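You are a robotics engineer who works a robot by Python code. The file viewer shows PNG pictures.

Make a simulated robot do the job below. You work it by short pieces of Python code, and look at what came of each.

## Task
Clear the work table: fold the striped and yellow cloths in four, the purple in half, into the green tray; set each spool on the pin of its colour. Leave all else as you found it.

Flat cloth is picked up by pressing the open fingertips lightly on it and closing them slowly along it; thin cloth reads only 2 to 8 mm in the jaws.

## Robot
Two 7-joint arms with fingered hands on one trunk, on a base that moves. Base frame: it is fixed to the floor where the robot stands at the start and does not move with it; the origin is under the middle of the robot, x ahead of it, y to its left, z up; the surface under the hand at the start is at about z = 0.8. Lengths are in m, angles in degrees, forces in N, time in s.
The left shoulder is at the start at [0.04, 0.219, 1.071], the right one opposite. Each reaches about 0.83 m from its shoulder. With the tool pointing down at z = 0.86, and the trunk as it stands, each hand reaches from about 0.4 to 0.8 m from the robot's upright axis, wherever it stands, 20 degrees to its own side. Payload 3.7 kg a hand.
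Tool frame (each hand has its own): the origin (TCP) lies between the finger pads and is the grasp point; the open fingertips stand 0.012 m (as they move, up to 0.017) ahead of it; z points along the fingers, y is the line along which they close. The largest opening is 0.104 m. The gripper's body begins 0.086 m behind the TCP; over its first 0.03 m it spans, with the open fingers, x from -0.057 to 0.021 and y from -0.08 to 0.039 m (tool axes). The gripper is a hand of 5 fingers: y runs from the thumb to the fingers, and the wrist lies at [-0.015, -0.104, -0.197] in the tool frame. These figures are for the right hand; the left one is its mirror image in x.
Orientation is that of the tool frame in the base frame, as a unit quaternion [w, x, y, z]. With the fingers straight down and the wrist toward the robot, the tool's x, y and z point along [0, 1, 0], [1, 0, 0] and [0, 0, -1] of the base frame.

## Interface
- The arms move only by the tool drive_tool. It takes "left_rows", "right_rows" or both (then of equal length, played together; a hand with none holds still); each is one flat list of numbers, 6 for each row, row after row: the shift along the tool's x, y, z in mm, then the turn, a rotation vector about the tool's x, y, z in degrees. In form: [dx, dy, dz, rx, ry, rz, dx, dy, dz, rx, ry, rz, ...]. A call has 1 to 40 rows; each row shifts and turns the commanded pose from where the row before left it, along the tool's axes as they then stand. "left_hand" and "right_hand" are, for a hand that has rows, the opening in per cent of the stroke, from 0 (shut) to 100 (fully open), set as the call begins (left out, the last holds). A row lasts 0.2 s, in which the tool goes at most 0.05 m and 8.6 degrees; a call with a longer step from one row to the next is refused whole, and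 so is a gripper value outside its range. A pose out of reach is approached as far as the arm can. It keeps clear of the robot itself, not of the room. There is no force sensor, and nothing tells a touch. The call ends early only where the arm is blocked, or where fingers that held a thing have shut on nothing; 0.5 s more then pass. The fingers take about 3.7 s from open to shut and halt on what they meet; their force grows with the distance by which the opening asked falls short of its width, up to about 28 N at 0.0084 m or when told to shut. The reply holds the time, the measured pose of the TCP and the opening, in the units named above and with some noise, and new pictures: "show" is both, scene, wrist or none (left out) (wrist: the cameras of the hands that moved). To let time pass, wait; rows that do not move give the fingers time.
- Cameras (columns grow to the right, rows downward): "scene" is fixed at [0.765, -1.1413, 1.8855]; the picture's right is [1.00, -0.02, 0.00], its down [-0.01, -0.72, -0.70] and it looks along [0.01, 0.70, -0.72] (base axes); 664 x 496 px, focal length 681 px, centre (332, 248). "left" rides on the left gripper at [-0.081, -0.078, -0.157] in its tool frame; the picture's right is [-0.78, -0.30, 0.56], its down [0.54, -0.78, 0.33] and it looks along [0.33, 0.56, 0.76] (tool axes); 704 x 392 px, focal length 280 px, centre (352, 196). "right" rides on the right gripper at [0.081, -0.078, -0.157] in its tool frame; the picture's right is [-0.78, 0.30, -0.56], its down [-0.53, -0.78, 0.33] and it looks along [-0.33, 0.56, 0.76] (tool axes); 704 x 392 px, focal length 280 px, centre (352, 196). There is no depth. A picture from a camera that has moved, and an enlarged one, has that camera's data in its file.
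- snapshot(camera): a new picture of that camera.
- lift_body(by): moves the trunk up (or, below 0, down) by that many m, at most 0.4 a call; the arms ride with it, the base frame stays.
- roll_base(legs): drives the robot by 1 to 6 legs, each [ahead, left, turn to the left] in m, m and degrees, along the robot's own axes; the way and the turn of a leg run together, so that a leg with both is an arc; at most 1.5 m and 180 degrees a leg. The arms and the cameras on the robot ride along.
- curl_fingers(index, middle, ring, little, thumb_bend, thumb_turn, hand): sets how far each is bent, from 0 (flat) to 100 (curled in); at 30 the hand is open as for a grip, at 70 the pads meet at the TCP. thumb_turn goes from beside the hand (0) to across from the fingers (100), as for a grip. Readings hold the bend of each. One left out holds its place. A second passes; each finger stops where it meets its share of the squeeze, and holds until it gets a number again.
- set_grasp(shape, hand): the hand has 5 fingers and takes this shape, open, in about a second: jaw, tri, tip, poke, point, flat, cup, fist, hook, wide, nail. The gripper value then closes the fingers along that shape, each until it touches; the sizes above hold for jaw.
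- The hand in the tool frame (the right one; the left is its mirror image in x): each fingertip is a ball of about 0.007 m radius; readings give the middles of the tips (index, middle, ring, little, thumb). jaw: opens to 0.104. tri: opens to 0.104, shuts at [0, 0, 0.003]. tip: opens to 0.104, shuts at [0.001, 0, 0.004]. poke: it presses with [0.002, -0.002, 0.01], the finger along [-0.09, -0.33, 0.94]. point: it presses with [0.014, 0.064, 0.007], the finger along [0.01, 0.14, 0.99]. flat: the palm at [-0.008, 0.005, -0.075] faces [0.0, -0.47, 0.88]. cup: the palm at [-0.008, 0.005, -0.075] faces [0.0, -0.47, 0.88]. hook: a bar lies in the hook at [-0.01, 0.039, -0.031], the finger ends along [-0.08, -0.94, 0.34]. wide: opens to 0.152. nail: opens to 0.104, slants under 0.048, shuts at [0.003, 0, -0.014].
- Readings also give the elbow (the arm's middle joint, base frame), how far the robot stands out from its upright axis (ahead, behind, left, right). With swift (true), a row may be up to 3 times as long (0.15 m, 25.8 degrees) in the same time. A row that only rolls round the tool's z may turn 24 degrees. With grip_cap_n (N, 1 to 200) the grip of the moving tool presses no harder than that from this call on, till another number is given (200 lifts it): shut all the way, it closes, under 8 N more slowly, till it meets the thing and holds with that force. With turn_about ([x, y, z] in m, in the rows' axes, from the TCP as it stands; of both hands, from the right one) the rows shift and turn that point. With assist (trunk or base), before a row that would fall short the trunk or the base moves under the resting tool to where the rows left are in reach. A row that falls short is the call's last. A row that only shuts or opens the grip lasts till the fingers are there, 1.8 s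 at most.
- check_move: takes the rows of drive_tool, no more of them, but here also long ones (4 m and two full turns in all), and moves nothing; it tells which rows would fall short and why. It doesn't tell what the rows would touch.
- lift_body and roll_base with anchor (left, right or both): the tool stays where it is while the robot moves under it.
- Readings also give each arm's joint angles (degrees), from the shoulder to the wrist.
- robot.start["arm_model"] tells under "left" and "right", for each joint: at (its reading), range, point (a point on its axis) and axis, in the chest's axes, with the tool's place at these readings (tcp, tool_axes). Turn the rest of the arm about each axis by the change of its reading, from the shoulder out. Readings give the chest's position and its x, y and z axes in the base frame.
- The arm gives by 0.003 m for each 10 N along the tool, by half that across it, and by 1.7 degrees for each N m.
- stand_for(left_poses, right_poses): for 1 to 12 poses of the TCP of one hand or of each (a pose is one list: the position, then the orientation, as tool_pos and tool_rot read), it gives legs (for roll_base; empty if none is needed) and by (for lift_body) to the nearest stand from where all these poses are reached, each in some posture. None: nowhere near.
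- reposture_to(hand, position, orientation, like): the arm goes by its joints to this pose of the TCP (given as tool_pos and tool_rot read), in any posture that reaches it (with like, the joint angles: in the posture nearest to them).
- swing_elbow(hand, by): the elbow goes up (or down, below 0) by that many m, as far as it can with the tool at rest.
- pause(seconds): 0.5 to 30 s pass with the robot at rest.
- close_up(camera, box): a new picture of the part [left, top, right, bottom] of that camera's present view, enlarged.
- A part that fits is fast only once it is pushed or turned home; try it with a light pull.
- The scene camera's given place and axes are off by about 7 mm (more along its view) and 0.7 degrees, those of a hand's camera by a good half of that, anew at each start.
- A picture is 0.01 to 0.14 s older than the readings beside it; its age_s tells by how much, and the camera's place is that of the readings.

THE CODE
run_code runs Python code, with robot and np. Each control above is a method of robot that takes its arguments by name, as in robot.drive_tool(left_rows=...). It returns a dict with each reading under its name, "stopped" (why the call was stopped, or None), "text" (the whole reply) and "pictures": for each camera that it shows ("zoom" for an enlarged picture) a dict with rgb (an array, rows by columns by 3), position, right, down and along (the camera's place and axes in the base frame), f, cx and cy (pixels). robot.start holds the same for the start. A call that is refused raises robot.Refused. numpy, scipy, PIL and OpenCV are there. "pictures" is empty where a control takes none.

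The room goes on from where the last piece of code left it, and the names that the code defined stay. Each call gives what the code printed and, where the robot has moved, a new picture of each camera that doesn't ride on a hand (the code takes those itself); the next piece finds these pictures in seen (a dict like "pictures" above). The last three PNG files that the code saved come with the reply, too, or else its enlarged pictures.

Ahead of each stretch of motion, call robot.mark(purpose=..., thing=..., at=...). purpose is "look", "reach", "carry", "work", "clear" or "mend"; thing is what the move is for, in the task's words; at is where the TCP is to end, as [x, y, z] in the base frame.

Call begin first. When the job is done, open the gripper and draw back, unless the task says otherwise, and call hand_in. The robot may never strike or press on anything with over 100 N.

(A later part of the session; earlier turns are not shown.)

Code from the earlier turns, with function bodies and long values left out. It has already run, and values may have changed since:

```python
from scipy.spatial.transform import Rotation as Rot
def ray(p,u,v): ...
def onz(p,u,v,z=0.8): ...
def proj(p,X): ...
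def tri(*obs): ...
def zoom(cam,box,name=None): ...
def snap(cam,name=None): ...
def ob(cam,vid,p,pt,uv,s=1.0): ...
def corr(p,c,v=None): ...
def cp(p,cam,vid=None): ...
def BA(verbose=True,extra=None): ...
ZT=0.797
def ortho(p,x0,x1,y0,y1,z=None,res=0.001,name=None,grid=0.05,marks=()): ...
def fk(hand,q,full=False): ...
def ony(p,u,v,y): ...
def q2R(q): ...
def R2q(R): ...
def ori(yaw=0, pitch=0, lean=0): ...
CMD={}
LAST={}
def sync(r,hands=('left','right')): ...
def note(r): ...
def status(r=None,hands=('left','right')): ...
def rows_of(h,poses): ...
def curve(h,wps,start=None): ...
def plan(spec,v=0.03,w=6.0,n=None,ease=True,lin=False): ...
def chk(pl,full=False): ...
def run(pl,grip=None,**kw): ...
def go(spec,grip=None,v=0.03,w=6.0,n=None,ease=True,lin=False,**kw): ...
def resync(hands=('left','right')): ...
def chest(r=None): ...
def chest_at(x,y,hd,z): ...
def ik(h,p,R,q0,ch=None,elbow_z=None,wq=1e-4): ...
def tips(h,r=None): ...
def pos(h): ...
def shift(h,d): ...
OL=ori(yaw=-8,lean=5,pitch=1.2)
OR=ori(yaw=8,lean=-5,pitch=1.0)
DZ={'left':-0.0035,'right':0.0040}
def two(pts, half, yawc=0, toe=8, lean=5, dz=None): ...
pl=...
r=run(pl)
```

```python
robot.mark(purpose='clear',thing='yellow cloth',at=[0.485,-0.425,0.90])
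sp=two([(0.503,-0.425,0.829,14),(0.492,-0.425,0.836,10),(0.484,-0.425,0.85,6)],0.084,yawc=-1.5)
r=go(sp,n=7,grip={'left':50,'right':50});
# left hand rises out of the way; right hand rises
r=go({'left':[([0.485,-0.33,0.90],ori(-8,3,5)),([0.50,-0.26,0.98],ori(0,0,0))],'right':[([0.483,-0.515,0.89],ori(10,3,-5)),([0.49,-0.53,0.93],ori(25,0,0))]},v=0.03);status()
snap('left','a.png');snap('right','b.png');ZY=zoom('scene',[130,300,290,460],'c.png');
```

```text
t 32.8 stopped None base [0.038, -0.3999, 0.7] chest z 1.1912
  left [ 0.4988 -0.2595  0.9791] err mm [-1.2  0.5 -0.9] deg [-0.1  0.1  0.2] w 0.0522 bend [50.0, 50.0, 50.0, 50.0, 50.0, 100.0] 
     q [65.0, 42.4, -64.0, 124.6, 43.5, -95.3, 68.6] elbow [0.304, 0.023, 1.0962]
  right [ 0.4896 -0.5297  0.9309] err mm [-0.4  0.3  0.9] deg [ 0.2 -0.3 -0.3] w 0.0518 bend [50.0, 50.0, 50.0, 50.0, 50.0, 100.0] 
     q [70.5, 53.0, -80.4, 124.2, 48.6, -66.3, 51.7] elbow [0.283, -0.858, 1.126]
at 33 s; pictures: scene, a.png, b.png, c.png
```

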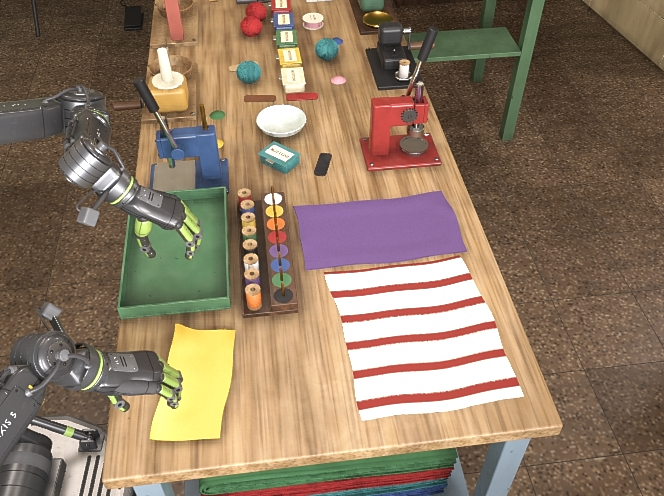

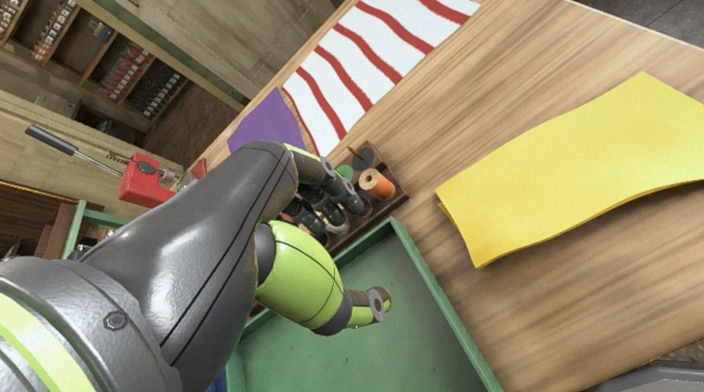

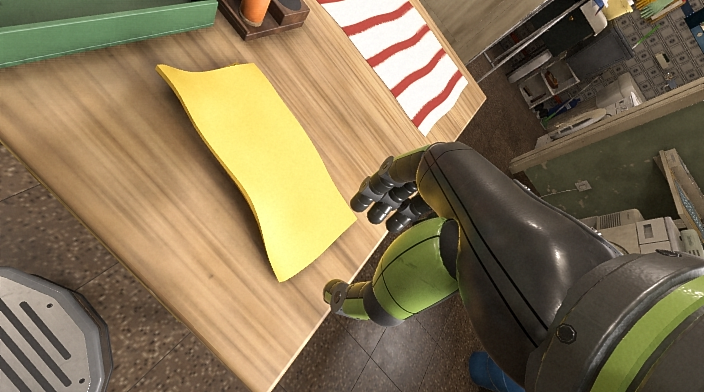

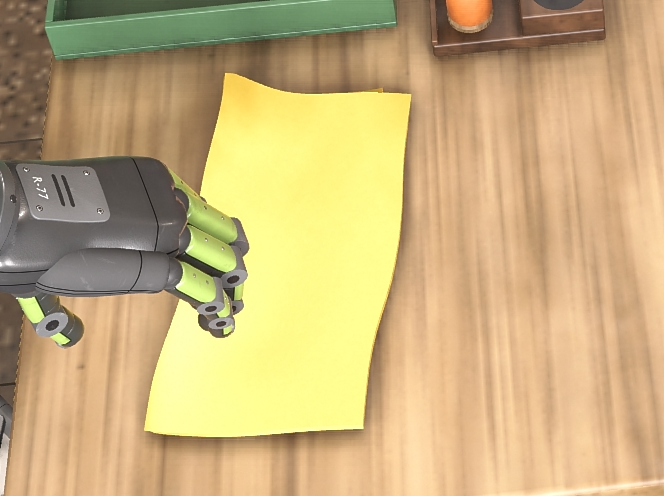

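```python
ZYc=cp(ZY,'scene')
ortho(ZYc,0.42,0.70,-0.60,-0.24,z=ZT+0.007,res=0.0005,name='a.png',grid=0.02)
Rn=cp(snap('right'),'right');print(onz(Rn,472,365,0),onz(Rn,500,385,0.15), onz(Rn,115,340,0.2),onz(Rn,100,310,0.2),onz(Rn,60,280,0.2),onz(Rn,110,385,0.2))
zoom('right',[130,40,380,300],'b.png');zoom('left',[420,60,704,290],'c.png');
```

```text
[ 1.2964 -1.7054  0.    ] [ 1.241  -1.7429  0.15  ] [ 0.3146 -0.4911  0.2   ] [ 0.3267 -0.4164  0.2   ] [ 0.3078 -0.3145  0.2   ] [ 0.2645 -0.5638  0.2   ]
at 33 s; pictures: a.png, b.png, c.png
```

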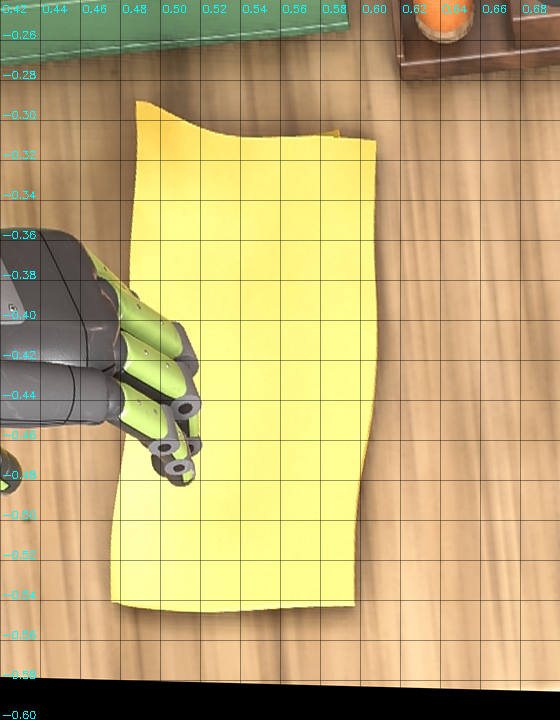

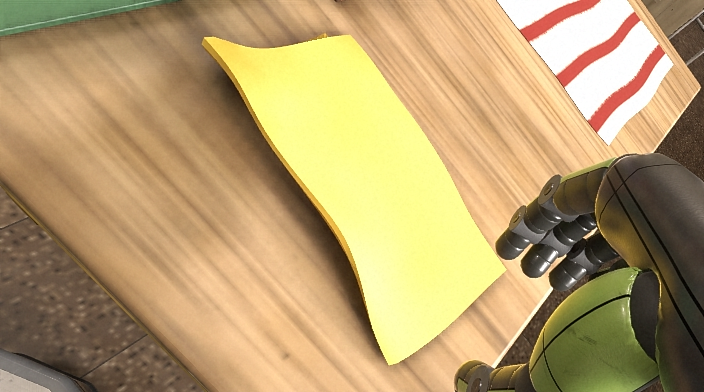

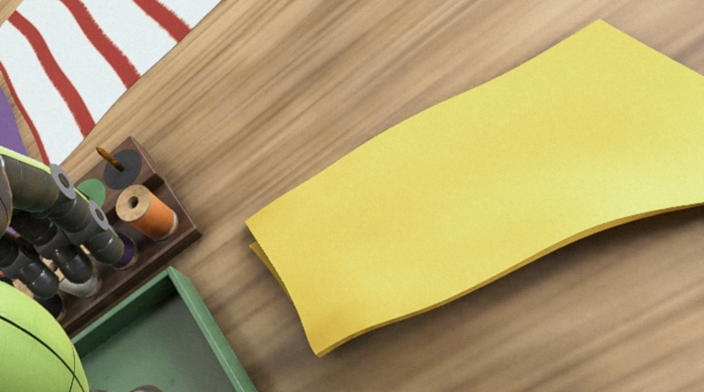

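```python
O2=ori(yaw=-92.5,lean=2,pitch=0.7)
G2=[0.541,-0.430]
pl=plan({'left':[([0.525,-0.36,0.93],ori(-55,0,1)),([*G2,0.86],O2),([*G2,0.816],O2)],'right':[([0.50,-0.60,0.95],ori(20)),([0.50,-0.63,0.95],ori(15)),([0.50,-0.63,0.95],ori(15))]},v=0.025,w=6.5)
chk(pl)
robot.mark(purpose='reach',thing='yellow cloth',at=[*G2,0.813])
r=run(pl,grip={'left':68});status()
def touch(hands,step=0.002,want=2.2,nmax=6):
    for i in range(nmax):
        sp={h:[shift(h,[0,0,-step])] for h in hands if (pos(h)-CMD[h][0])[2]*1000<want}
        if not sp: break
        go(sp,n=1)
        print({h:(round(CMD[h][0][2],4),((pos(h)-CMD[h][0])*1000).round(1)) for h in sp})
touch(['left'],want=2.0);status(hands=['left'])
snap('left','a.png');snap('right','b.png');ZY=zoom('scene',[130,280,290,460],'c.png');
```

```text
check: every row is in reach
left fingertips at the last pose, as now bent (base frame): [[0.533, -0.463, 0.812], [0.55, -0.464, 0.812], [0.567, -0.465, 0.815], [0.581, -0.468, 0.828], [0.542, -0.396, 0.812]]
right fingertips at the last pose, as now bent (base frame): [[0.53, -0.616, 0.946], [0.535, -0.632, 0.946], [0.539, -0.648, 0.95], [0.545, -0.661, 0.962], [0.467, -0.639, 0.947]]
t 38.0 stopped None base [0.038, -0.3999, 0.7] chest z 1.1909
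  left [ 0.5406 -0.4305  0.8158] err mm [-0.4 -0.5 -0.2] deg [-0.  -0.1  0.1] w 0.0707 bend [43.0, 43.0, 43.0, 44.0, 42.0, 99.0] 
     q [59.7, 13.3, -71.0, 64.9, 89.4, -63.1, -53.2] elbow [0.352, -0.122, 1.0392]
  right [ 0.5001 -0.6301  0.9503] err mm [ 0.1 -0.1  0.3] deg [-0.  -0.4 -0. ] w 0.0518 bend [50.0, 50.0, 50.0, 50.0, 50.0, 100.0] 
     q [70.5, 67.6, -76.3, 124.1, 54.6, -63.2, 47.6] elbow [0.2199, -0.9031, 1.1499]
{'left': (np.float64(0.814), array([-0.5, -0.6,  1.3]))}
{'left': (np.float64(0.812), array([-0.4, -0.7,  2.8]))}
t 38.9 stopped None base [0.038, -0.3999, 0.7] chest z 1.1909
  left [ 0.5406 -0.4307  0.8148] err mm [-0.4 -0.7  2.8] deg [-0.  -0.2  0.1] w 0.0707 bend [43.0, 43.0, 43.0, 44.0, 43.0, 99.0] 
     q [59.6, 13.1, -71.0, 64.6, 89.4, -63.0, -53.5] elbow [0.3519, -0.1229, 1.0382]
at 39 s; pictures: scene, a.png, b.png, c.png
```

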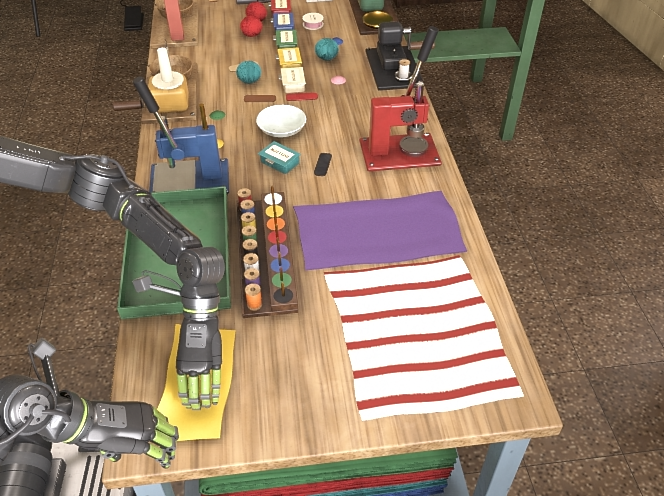

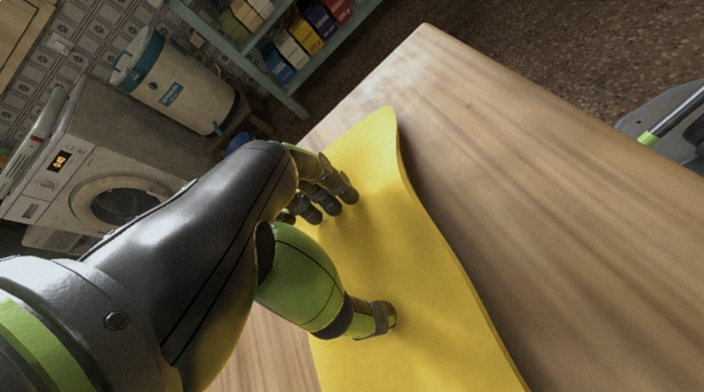

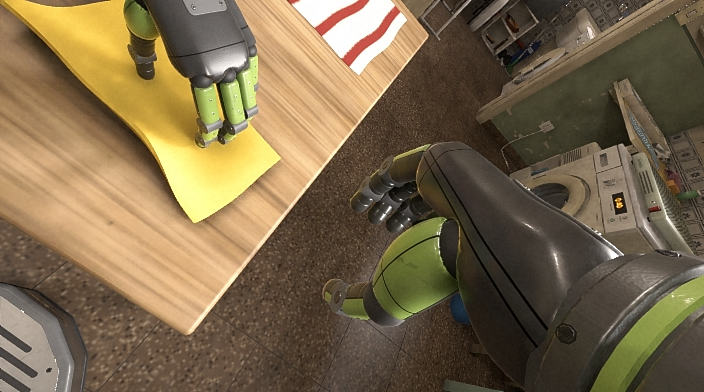

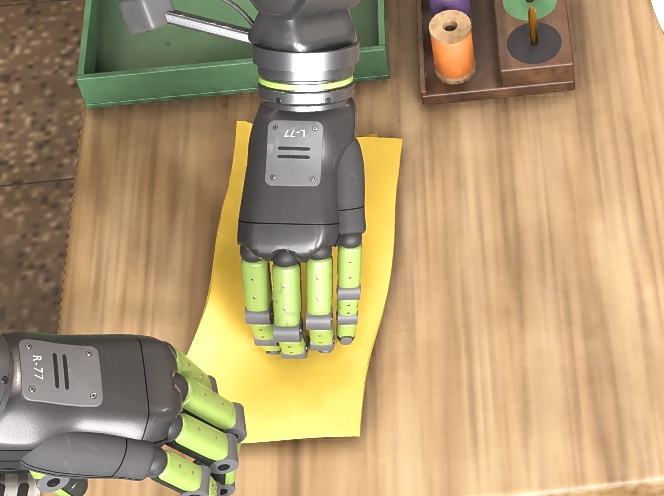

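```python
robot.mark(purpose='work',thing='yellow cloth',at=[*G2,0.813])
r=go({'left':[CMD['left']]},n=8,grip={'left':28});status(hands=['left'])
snap('left','a.png');zoom('right',[0,0,320,240],'b.png');ZY=zoom('scene',[130,280,290,460],'c.png');
```

```text
t 41.4 stopped None base [0.038, -0.3999, 0.7] chest z 1.1909
  left [ 0.5408 -0.4317  0.8145] err mm [-0.2 -1.7  2.5] deg [-0.3 -0.2  0.2] w 0.015 bend [67.0, 67.0, 64.0, 70.0, 62.0, 100.0] 
     q [59.5, 13.1, -70.9, 64.6, 89.4, -62.8, -53.6] elbow [0.3519, -0.1229, 1.0382]
at 41 s; pictures: scene, a.png, b.png, c.png
```

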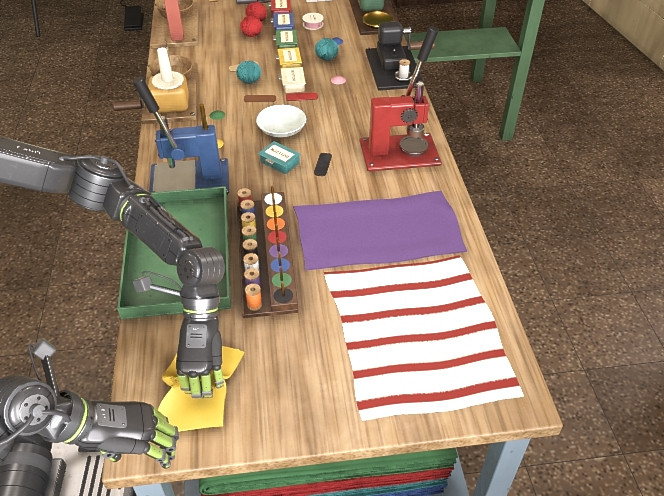

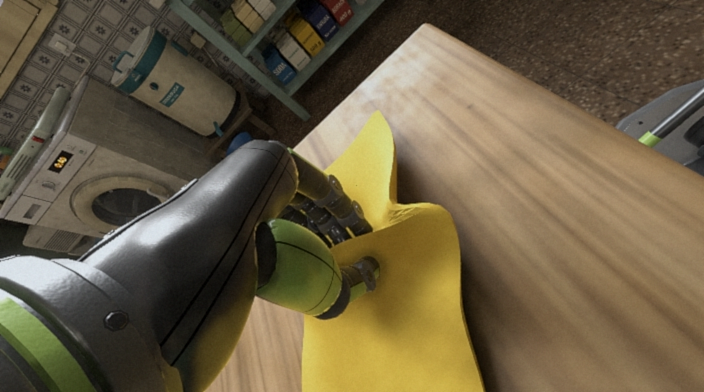

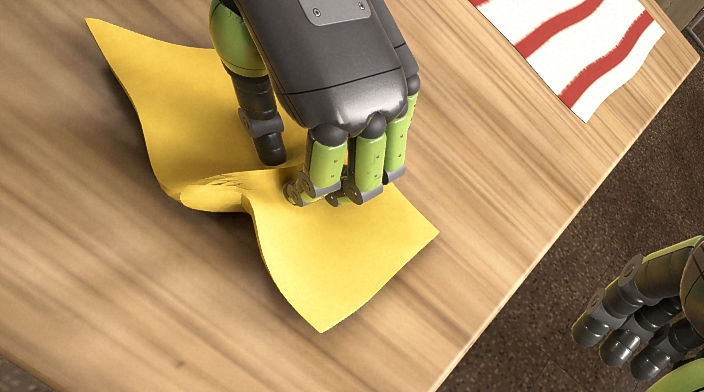

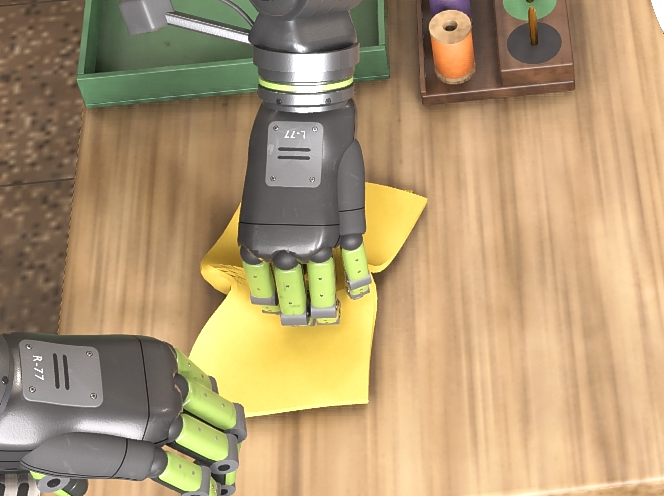

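```python
r=go({'left':[CMD['left']]},n=4,grip={'left':0});status(hands=['left']);print(r['left_fingertips'])
robot.mark(purpose='carry',thing='yellow cloth',at=[0.53,-0.40,0.94])
r=go({'left':[([*G2,0.87],O2),([0.535,-0.41,0.935],O2)]},v=0.018);status(hands=['left'])
snap('left','a.png');zoom('right',[0,0,320,240],'b.png');ZY=zoom('scene',[120,240,280,420],'c.png');
```

```text
t 42.9 stopped None base [0.038, -0.3999, 0.7] chest z 1.1909
  left [ 0.5416 -0.4313  0.8146] err mm [ 0.6 -1.3  2.6] deg [-0.3 -0.2  0.2] w 0.0032 bend [69.0, 70.0, 70.0, 71.0, 65.0, 100.0] 
     q [59.5, 13.1, -70.9, 64.5, 89.4, -62.8, -53.6] elbow [0.3519, -0.1229, 1.0382]
[[-0.0077, 0.008, 0.0039], [0.0117, 0.0074, 0.0024], [0.0271, 0.0098, -0.0017], [0.0428, 0.004, -0.0119], [-0.0008, -0.0106, 0.0018]]
t 45.5 stopped None base [0.038, -0.3999, 0.7] chest z 1.1908
  left [ 0.5345 -0.4099  0.9342] err mm [-0.5  0.1 -0.8] deg [-0.   0.   0.2] w 0.0 bend [67.0, 70.0, 71.0, 72.0, 68.0, 100.0] 
     q [68.6, 19.9, -67.2, 78.7, 92.9, -72.2, -41.6] elbow [0.3651, -0.086, 1.0878]
at 46 s; pictures: scene, a.png, b.png, c.png
```

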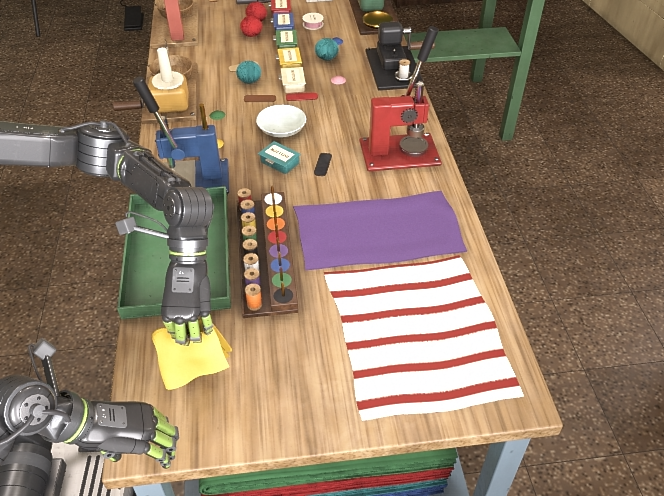

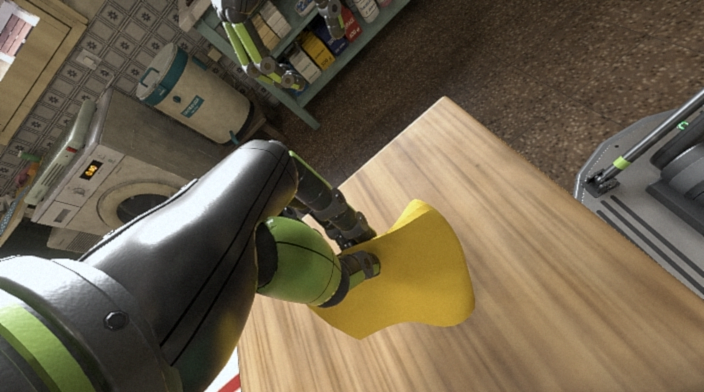

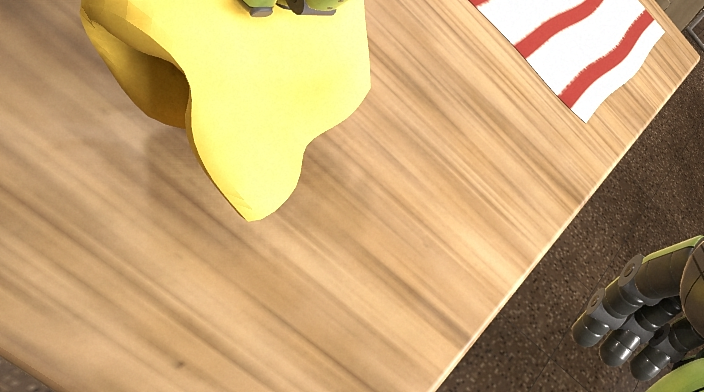

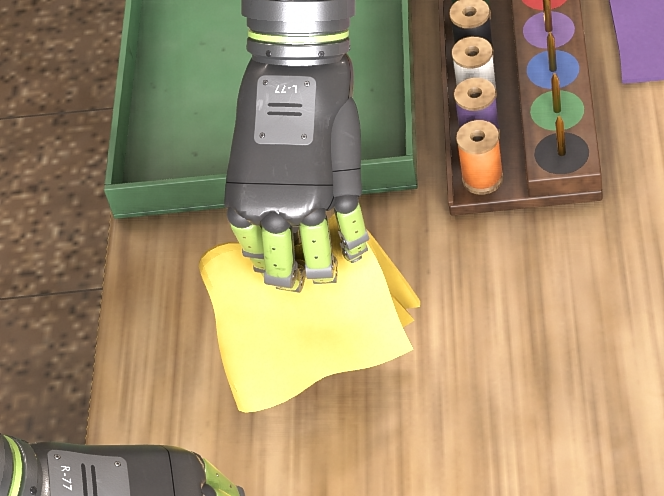

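```python
def segd(a,b,c,d):
    t=np.linspace(0,1,15)[:,None];A=a+(b-a)*t;B=c+(d-c)*t
    return np.linalg.norm(A[:,None]-B[None],axis=2).min()
A3=np.array
OBST={'lever':(A3([0.457,0.122,0.91]),A3([0.402,0.122,1.10]),0.015),'hub':(A3([0.457,0.115,0.908]),A3([0.457,0.16,0.908]),0.018),'rod':(A3([0.52,0.168,0.94]),A3([0.52,0.168,1.005]),0.008),
      'head':(A3([0.43,0.155,0.92]),A3([0.52,0.165,0.92]),0.035),'col':(A3([0.52,0.165,0.82]),A3([0.52,0.165,0.92]),0.035),
      'redpress':(A3([0.95,0.25,0.82]),A3([0.95,0.26,1.0]),0.04),'redlever':(A3([1.0,0.23,0.97]),A3([1.04,0.23,1.16]),0.02)}
def body(h,q,ch=None):
    c,A=ch or chest();t,T,pts=fk(h,q,True);P=[c+A@p for p in pts];t=c+A@t;T=A@T
    s=1 if h=='right' else -1
    cam=t+T@A3([s*0.081,-0.078,-0.157])
    return {'upper':(P[1],P[3],0.06),'fore':(P[3],P[5],0.052),'palm':(P[5],t+T@A3([-s*0.015,-0.01,-0.08]),0.042),'cam':(cam,cam,0.025)}
def clear(h,poses,q=None,ch=None,pr=True):
    q=np.array(LAST[h+'_joint angles'] if q is None else q,float);best=(9,);zmin=9;emax=0
    for i,(p,R) in enumerate(poses):
        q,e,el=ik(h,p,R,q,ch);emax=max(emax,e)
        B=body(h,q,ch)
        for n,(a,b,r_) in B.items():
            if n!='palm': zmin=min(zmin,a[2]-r_,b[2]-r_)
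            for m,(c,d,r2) in OBST.items():
                x=segd(a,b,c,d)-r_-r2
                if x<best[0]: best=(round(x,3),n,m,i)
    if pr: print(h,'min clearance',best,'lowest',round(zmin,3),'ik err',round(emax,4),'end q',q.round(0),'elbow',el.round(3))
    return q
def lay1(h,pts,yaw,lean=0): return {h:[(A3([x,y,z]),ori(yaw=yaw,lean=lean,pitch=pt)) for x,y,z,pt in pts]}
sp=lay1('left',[(0.50,-0.32,0.965,0),(0.474,-0.235,0.955,0),(0.472,-0.222,0.912,2),(0.470,-0.208,0.889,5),(0.467,-0.18,0.863,9),(0.464,-0.15,0.840,12),(0.463,-0.136,0.833,12)],-93,2)
pl=plan(sp,v=0.018);clear('left',pl['left']);chk(pl);
```

```text
left min clearance (np.float64(0.029), 'fore', 'lever', 24) lowest 0.948 ik err 0.0 end q [ 43.  57. -55.  81. 117. -73. -86.] elbow [0.213 0.078 1.062]
check: every row is in reach
left fingertips at the last pose, as now bent (base frame): [[0.454, -0.143, 0.829], [0.469, -0.143, 0.828], [0.488, -0.141, 0.833], [0.505, -0.138, 0.843], [0.461, -0.125, 0.826]]
at 46 s; pictures: scene
```

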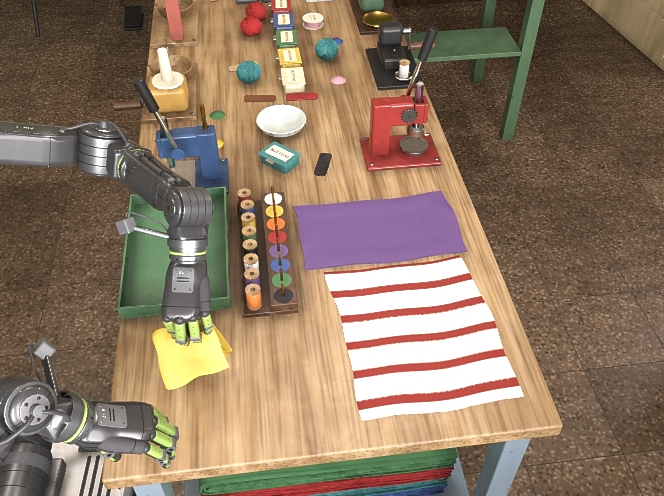

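```python
sp=lay1('left',[(0.50,-0.32,0.965,0),(0.474,-0.235,0.955,0),(0.472,-0.224,0.915,1),(0.471,-0.215,0.897,3)],-93,2)
robot.mark(purpose='carry',thing='yellow cloth',at=[0.463,-0.14,0.833])
r=go(sp,v=0.022);status(hands=['left'])
sp=lay1('left',[(0.468,-0.185,0.866,6),(0.465,-0.155,0.842,8),(0.464,-0.140,0.833,8)],-93,2)
pl=plan(sp,v=0.014);clear('left',pl['left'])
snap('left','a.png');zoom('right',[0,0,320,240],'b.png');ZY=zoom('scene',[100,160,300,340],'c.png');
```

```text
t 50.3 stopped None base [0.038, -0.3999, 0.7] chest z 1.1902
  left [ 0.4706 -0.2157  0.8964] err mm [-0.4 -0.7 -0.6] deg [-0.1  0.2 -0.2] w 0.0 bend [67.0, 70.0, 71.0, 72.0, 68.0, 100.0] 
     q [55.3, 52.2, -60.6, 96.4, 104.9, -72.4, -59.6] elbow [0.253, 0.062, 1.0801]
left min clearance (np.float64(0.037), 'fore', 'lever', 8) lowest 0.955 ik err 0.0 end q [ 45.  57. -58.  84. 113. -72. -82.] elbow [0.218 0.078 1.066]
at 50 s; pictures: scene, a.png, b.png, c.png
```

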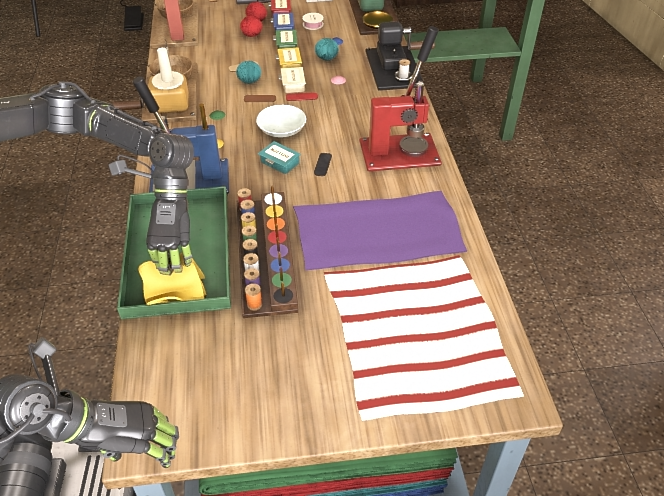

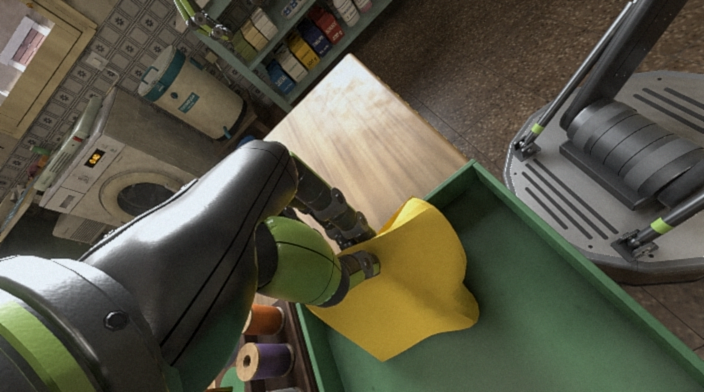

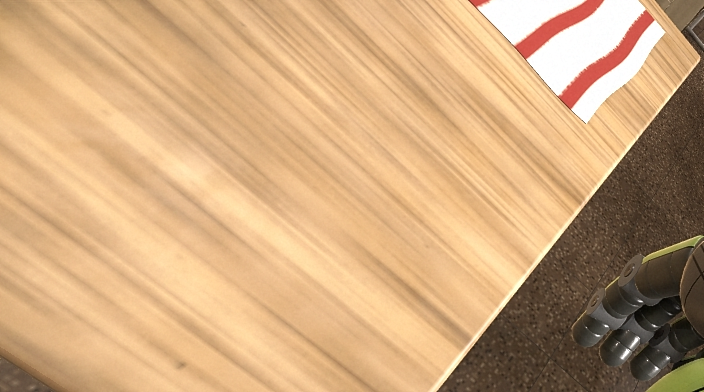

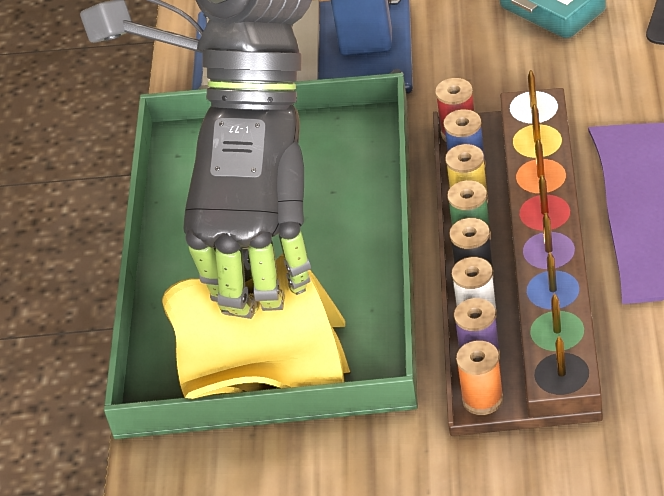

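```python
Lc=cp(snap('left'),'left');Zc=cp(ZY,'scene')
print(tri((Lc,385,360),(Zc,345,326)))
for q in [(385,360),(478,322),(420,343),(465,255)]: print(q,onz(Lc,*q,0.804))
for q in [(345,326),(349,371),(344,380),(186,397)]: print(q,onz(Zc,*q,0.804))
zoom('left',[280,170,540,392],'a.png');zoom('scene',[125,235,225,315],'b.png');
```

```text
(array([ 0.5294, -0.1665,  0.7957]), [0.0032, 0.0032])
(385, 360) [ 0.5224 -0.1667  0.804 ]
(478, 322) [ 0.4371 -0.162   0.804 ]
(420, 343) [ 0.487  -0.1666  0.804 ]
(465, 255) [ 0.418  -0.2109  0.804 ]
(345, 326) [ 0.5335 -0.1714  0.804 ]
(349, 371) [ 0.541  -0.2166  0.804 ]
(344, 380) [ 0.5382 -0.2253  0.804 ]
(186, 397) [ 0.4235 -0.2388  0.804 ]
at 50 s; pictures: a.png, b.png
```

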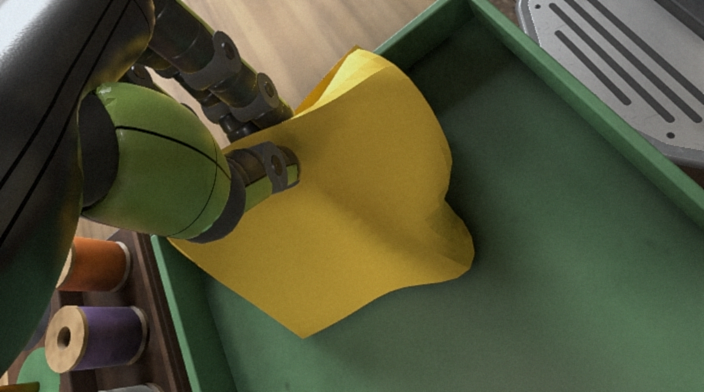

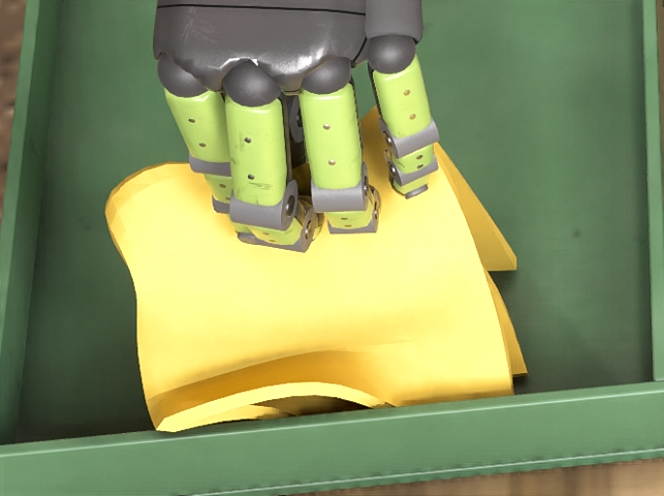

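```python
robot.mark(purpose='mend',thing='yellow cloth',at=[0.483,-0.322,0.92])
sp=lay1('left',[(0.473,-0.228,0.952,2),(0.481,-0.305,0.952,2),(0.483,-0.322,0.922,3)],-92,2)
r=go(sp,v=0.025)
robot.mark(purpose='carry',thing='yellow cloth',at=[0.465,-0.145,0.836])
sp=lay1('left',[(0.48,-0.285,0.897,5),(0.476,-0.25,0.877,7),(0.472,-0.21,0.863,8),(0.470,-0.19,0.858,8)],-90,2)
r=go(sp,v=0.014);status(hands=['left'])
snap('left','a.png');zoom('scene',[115,225,235,335],'b.png');
```

```text
t 56.9 stopped None base [0.038, -0.3999, 0.7] chest z 1.1907
  left [ 0.4691 -0.1896  0.8573] err mm [-0.9  0.4 -0.7] deg [-0.3 -0.   0.1] w 0.0 bend [67.0, 70.0, 71.0, 72.0, 68.0, 100.0] 
     q [47.1, 55.2, -57.8, 91.9, 109.6, -67.4, -69.5] elbow [0.2259, 0.0721, 1.0659]
at 57 s; pictures: scene, a.png, b.png
```

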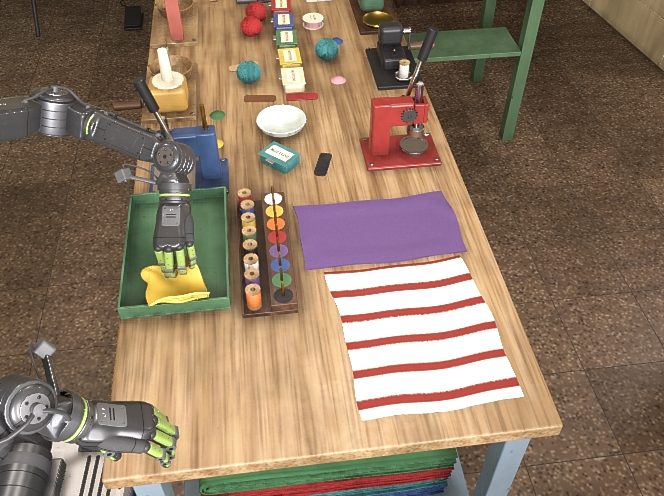

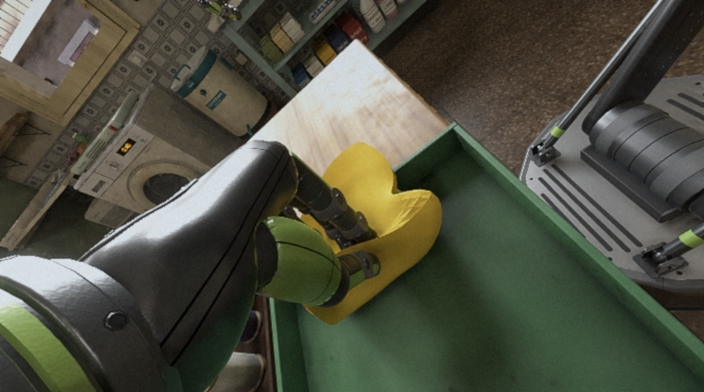

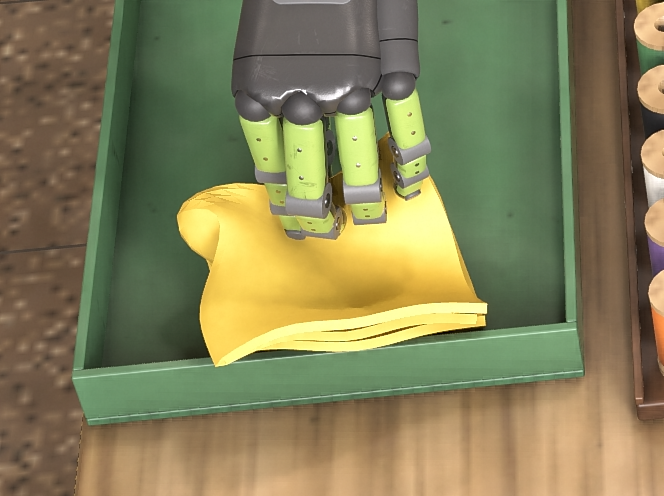

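```python
sp=lay1('left',[(0.468,-0.165,0.850,8),(0.466,-0.148,0.840,8),(0.465,-0.143,0.832,8)],-89,2)
pl=plan(sp,v=0.012);clear('left',pl['left'])
r=run(pl);status(hands=['left'])
snap('left','a.png');zoom('scene',[115,215,235,325],'b.png');
```

```text
left min clearance (np.float64(0.039), 'fore', 'lever', 5) lowest 0.954 ik err 0.0 end q [ 44.  58. -57.  86. 113. -68. -78.] elbow [0.211 0.081 1.066]
t 58.4 stopped None base [0.038, -0.3999, 0.7] chest z 1.1908
  left [ 0.4634 -0.1427  0.8334] err mm [-1.6  0.3  1.4] deg [-0.4  0.1 -0.1] w 0.0 bend [67.0, 70.0, 71.0, 72.0, 68.0, 100.0] 
     q [42.9, 58.1, -55.7, 86.6, 113.0, -68.8, -78.5] elbow [0.2081, 0.082, 1.0662]
at 58 s; pictures: scene, a.png, b.png
```

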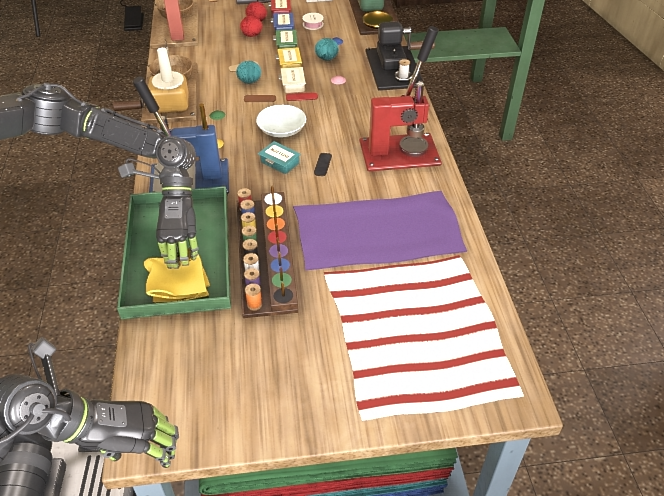

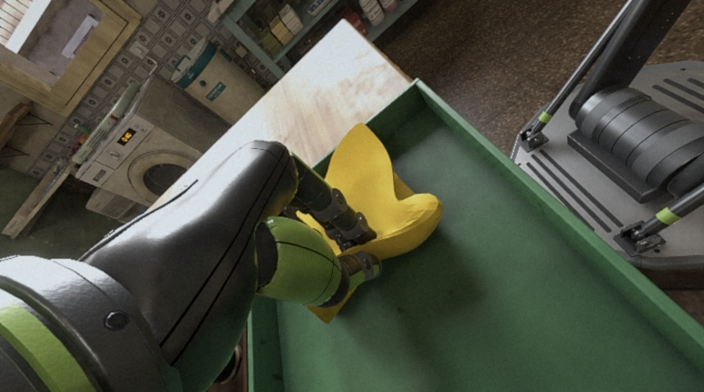

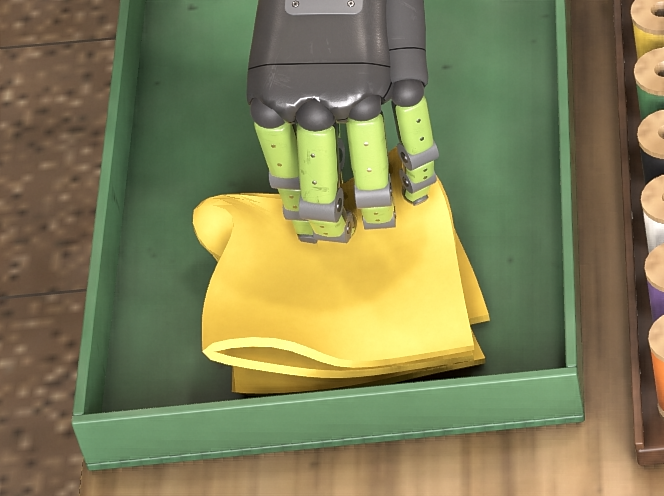

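```python
robot.mark(purpose='clear',thing='yellow cloth',at=[0.50,-0.22,0.98])
sp=lay1('left',[(0.465,-0.139,0.836,7),(0.464,-0.132,0.844,4),(0.464,-0.128,0.86,1)],-89,2)
pl=plan(sp,n=7);q=clear('left',pl['left'])
r=run(pl,grip={'left':55})
pl=plan({'left':[([0.468,-0.14,0.91],ori(-86,0,1)),([0.50,-0.22,0.99],ori(-55,0,0))]},v=0.03);clear('left',pl['left'])
r=run(pl);status(hands=['left'])
snap('left','a.png');zoom('scene',[115,215,235,325],'b.png');
```

```text
left min clearance (np.float64(0.038), 'fore', 'lever', 6) lowest 0.959 ik err 0.0 end q [ 48.  60. -57.  91. 107. -72. -70.] elbow [0.212 0.088 1.084]
left min clearance (np.float64(0.038), 'fore', 'lever', 0) lowest 1.011 ik err 0.0 end q [ 63.  56. -56. 112.  84. -68.  -6.] elbow [0.252 0.076 1.114]
t 63.0 stopped None base [0.038, -0.3999, 0.7] chest z 1.1909
  left [ 0.4986 -0.2205  0.989 ] err mm [-1.4 -0.5 -1. ] deg [-0.   0.1  0.3] w 0.0577 bend [47.0, 48.0, 48.0, 48.0, 48.0, 100.0] 
     q [63.6, 56.7, -57.3, 112.4, 83.7, -67.6, -5.3] elbow [0.2502, 0.078, 1.117]
at 63 s; pictures: scene, a.png, b.png
```

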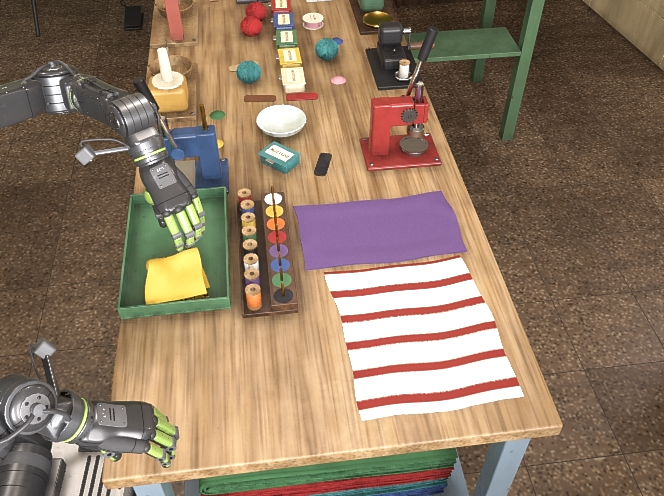

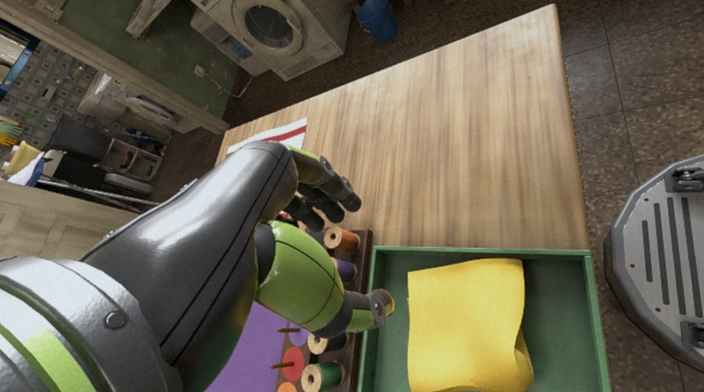

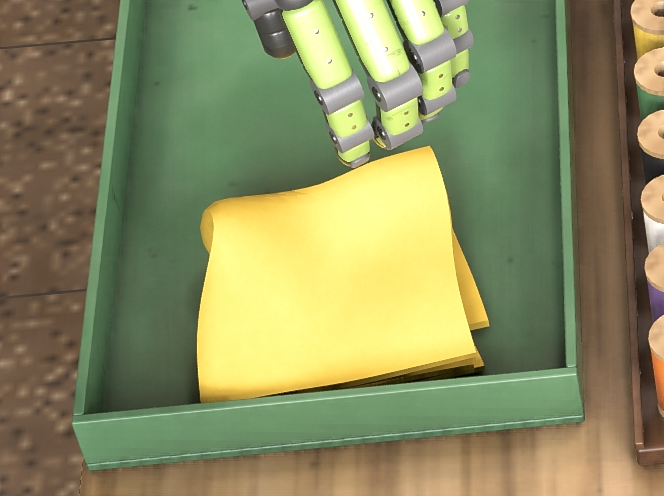

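```python
ZA=cp(zoom('left',[350,220,620,392],'a.png'),'left');ZB=cp(zoom('scene',[115,215,235,325]),'scene')
ortho(ZB,0.36,0.62,-0.29,-0.05,z=0.818,res=0.0005,name='b.png',grid=0.02)
ortho(ZA,0.36,0.62,-0.29,-0.05,z=0.818,res=0.0005,name='c.png',grid=0.02);
```

```text
at 63 s; pictures: a.png, b.png, c.png
```

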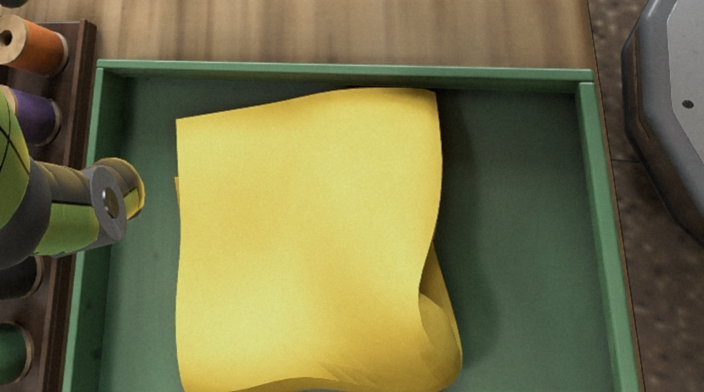

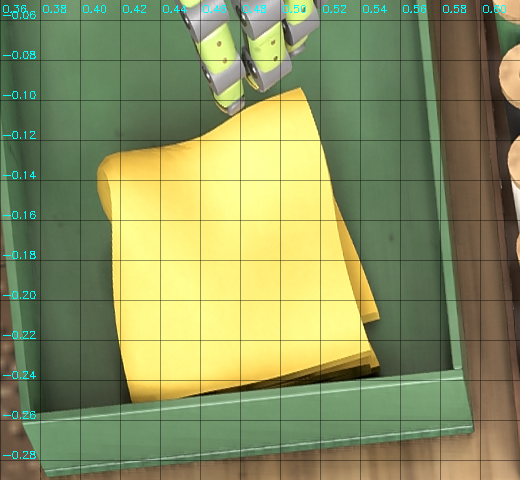

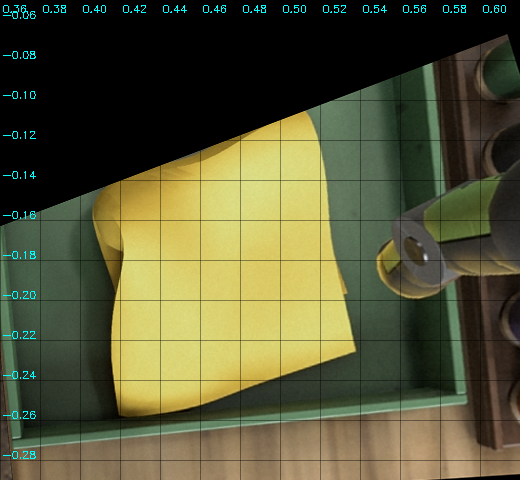

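```python
T0=A3([0.4066,-0.6108]);TH=5.83
U=A3([np.cos(np.radians(TH)),np.sin(np.radians(TH))]);V=A3([-U[1],U[0]])
def tb(u,v): return T0+U*u+V*v
def uv(p): d=A3(p[:2])-T0;return A3([d@U,d@V])
for half,toe,lean in [(0.075,8,5),(0.068,8,5),(0.065,10,8),(0.06,12,8),(0.06,8,12),(0.055,12,12)]:
    sp=two([(0.60,-0.42,0.93,0)],0.16,toe=toe,lean=lean);s2=two([(0.60,-0.42,0.90,0)],half,toe=toe,lean=lean)
    r=robot.check_move(left_rows=rows_of('left',sp['left']+s2['left']),right_rows=rows_of('right',sp['right']+s2['right']))
    print(half,toe,lean,r['text'].split('\n')[0][:300])
SC=cp(snap('scene'),'scene');ZS=cp(zoom('scene',[300,240,540,430]),'scene')
ortho(ZS,0.74,1.22,-0.58,-0.06,res=0.0007,name='a.png',grid=0.05);
```

```text
0.075 8 5 every row is in reach
0.068 8 5 every row is in reach
0.065 10 8 every row is in reach
0.06 12 8 every row is in reach
0.06 8 12 every row is in reach
0.055 12 12 every row is in reach
at 63 s; pictures: scene, a.png
```

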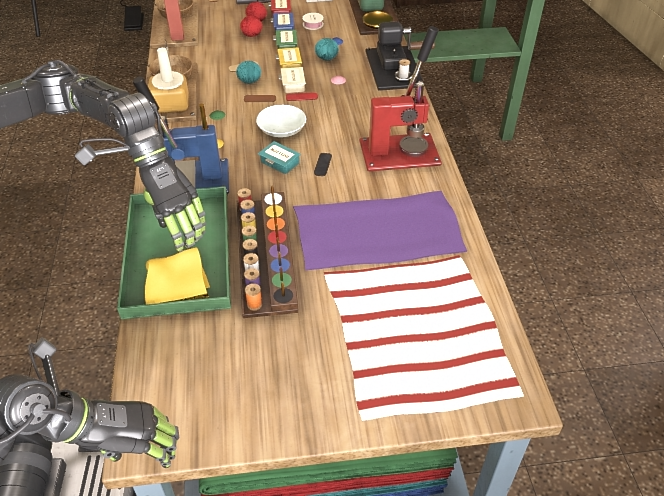

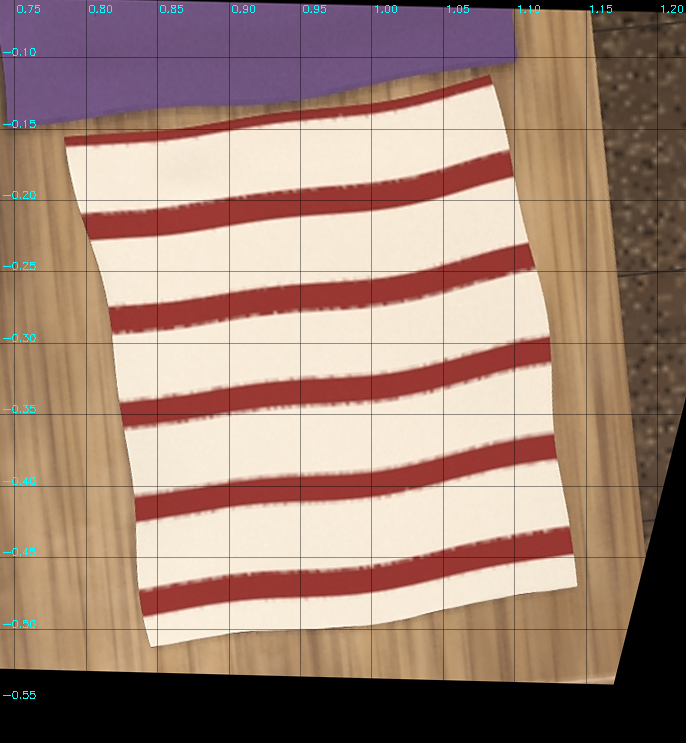

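```python
def base(): return A3(LAST['robot x, y, heading'])
def leg_to(s,e):
    th=np.radians(e[2]-s[2]);d=Rot.from_euler('z',-s[2]-np.degrees(th)/2,degrees=True).apply([e[0]-s[0],e[1]-s[1],0])[:2]
    k=1 if abs(th)<1e-4 else (th/2)/np.sin(th/2)
    return [round(float(d[0]*k),4),round(float(d[1]*k),4),round(float(e[2]-s[2]),2)]
def drive(pts,**kw):
    s=base();legs=[]
    for e in pts: legs.append(leg_to(s,e));s=e
    print(legs);r=note(robot.roll_base(legs=legs,**kw));sync(r);return r
E=[*tb(0.43,-0.37),TH+90]
robot.mark(purpose='reach',thing='striped cloth',at=[0.965,-0.313,0.815])
r=drive([[0.03,-0.556,2],[0.56,-1.0,TH+88],E]);status();print(E,r['stands out'])
snap('left','a.png');snap('right','b.png');
```

```text
[[-0.0117, -0.1559, 1.3], [0.0287, -0.7708, 91.83], [0.0383, -0.3163, 2.0]]
t 70.9 stopped None base [0.8842, -0.9452, 95.7] chest z 1.1908
  left [ 0.667  -0.5075  0.9891] err mm [0. 0. 0.] deg [0. 0. 0.] w 0.0577 bend [47.0, 48.0, 48.0, 48.0, 48.0, 100.0] 
     q [63.6, 56.7, -57.3, 112.3, 83.8, -67.6, -5.4] elbow [0.39, -0.781, 1.117]
  right [ 1.0747 -0.4718  0.9499] err mm [0. 0. 0.] deg [0. 0. 0.] w 0.0518 bend [50.0, 50.0, 50.0, 50.0, 50.0, 100.0] 
     q [72.2, 67.8, -78.5, 124.0, 54.8, -62.5, 48.0] elbow [1.3701, -0.728, 1.1531]
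[np.float64(0.8719594581879079), np.float64(-0.9352080373157496), 95.83] [0.53, 0.32, 0.55, 0.58]
at 71 s; pictures: scene, a.png, b.png
```

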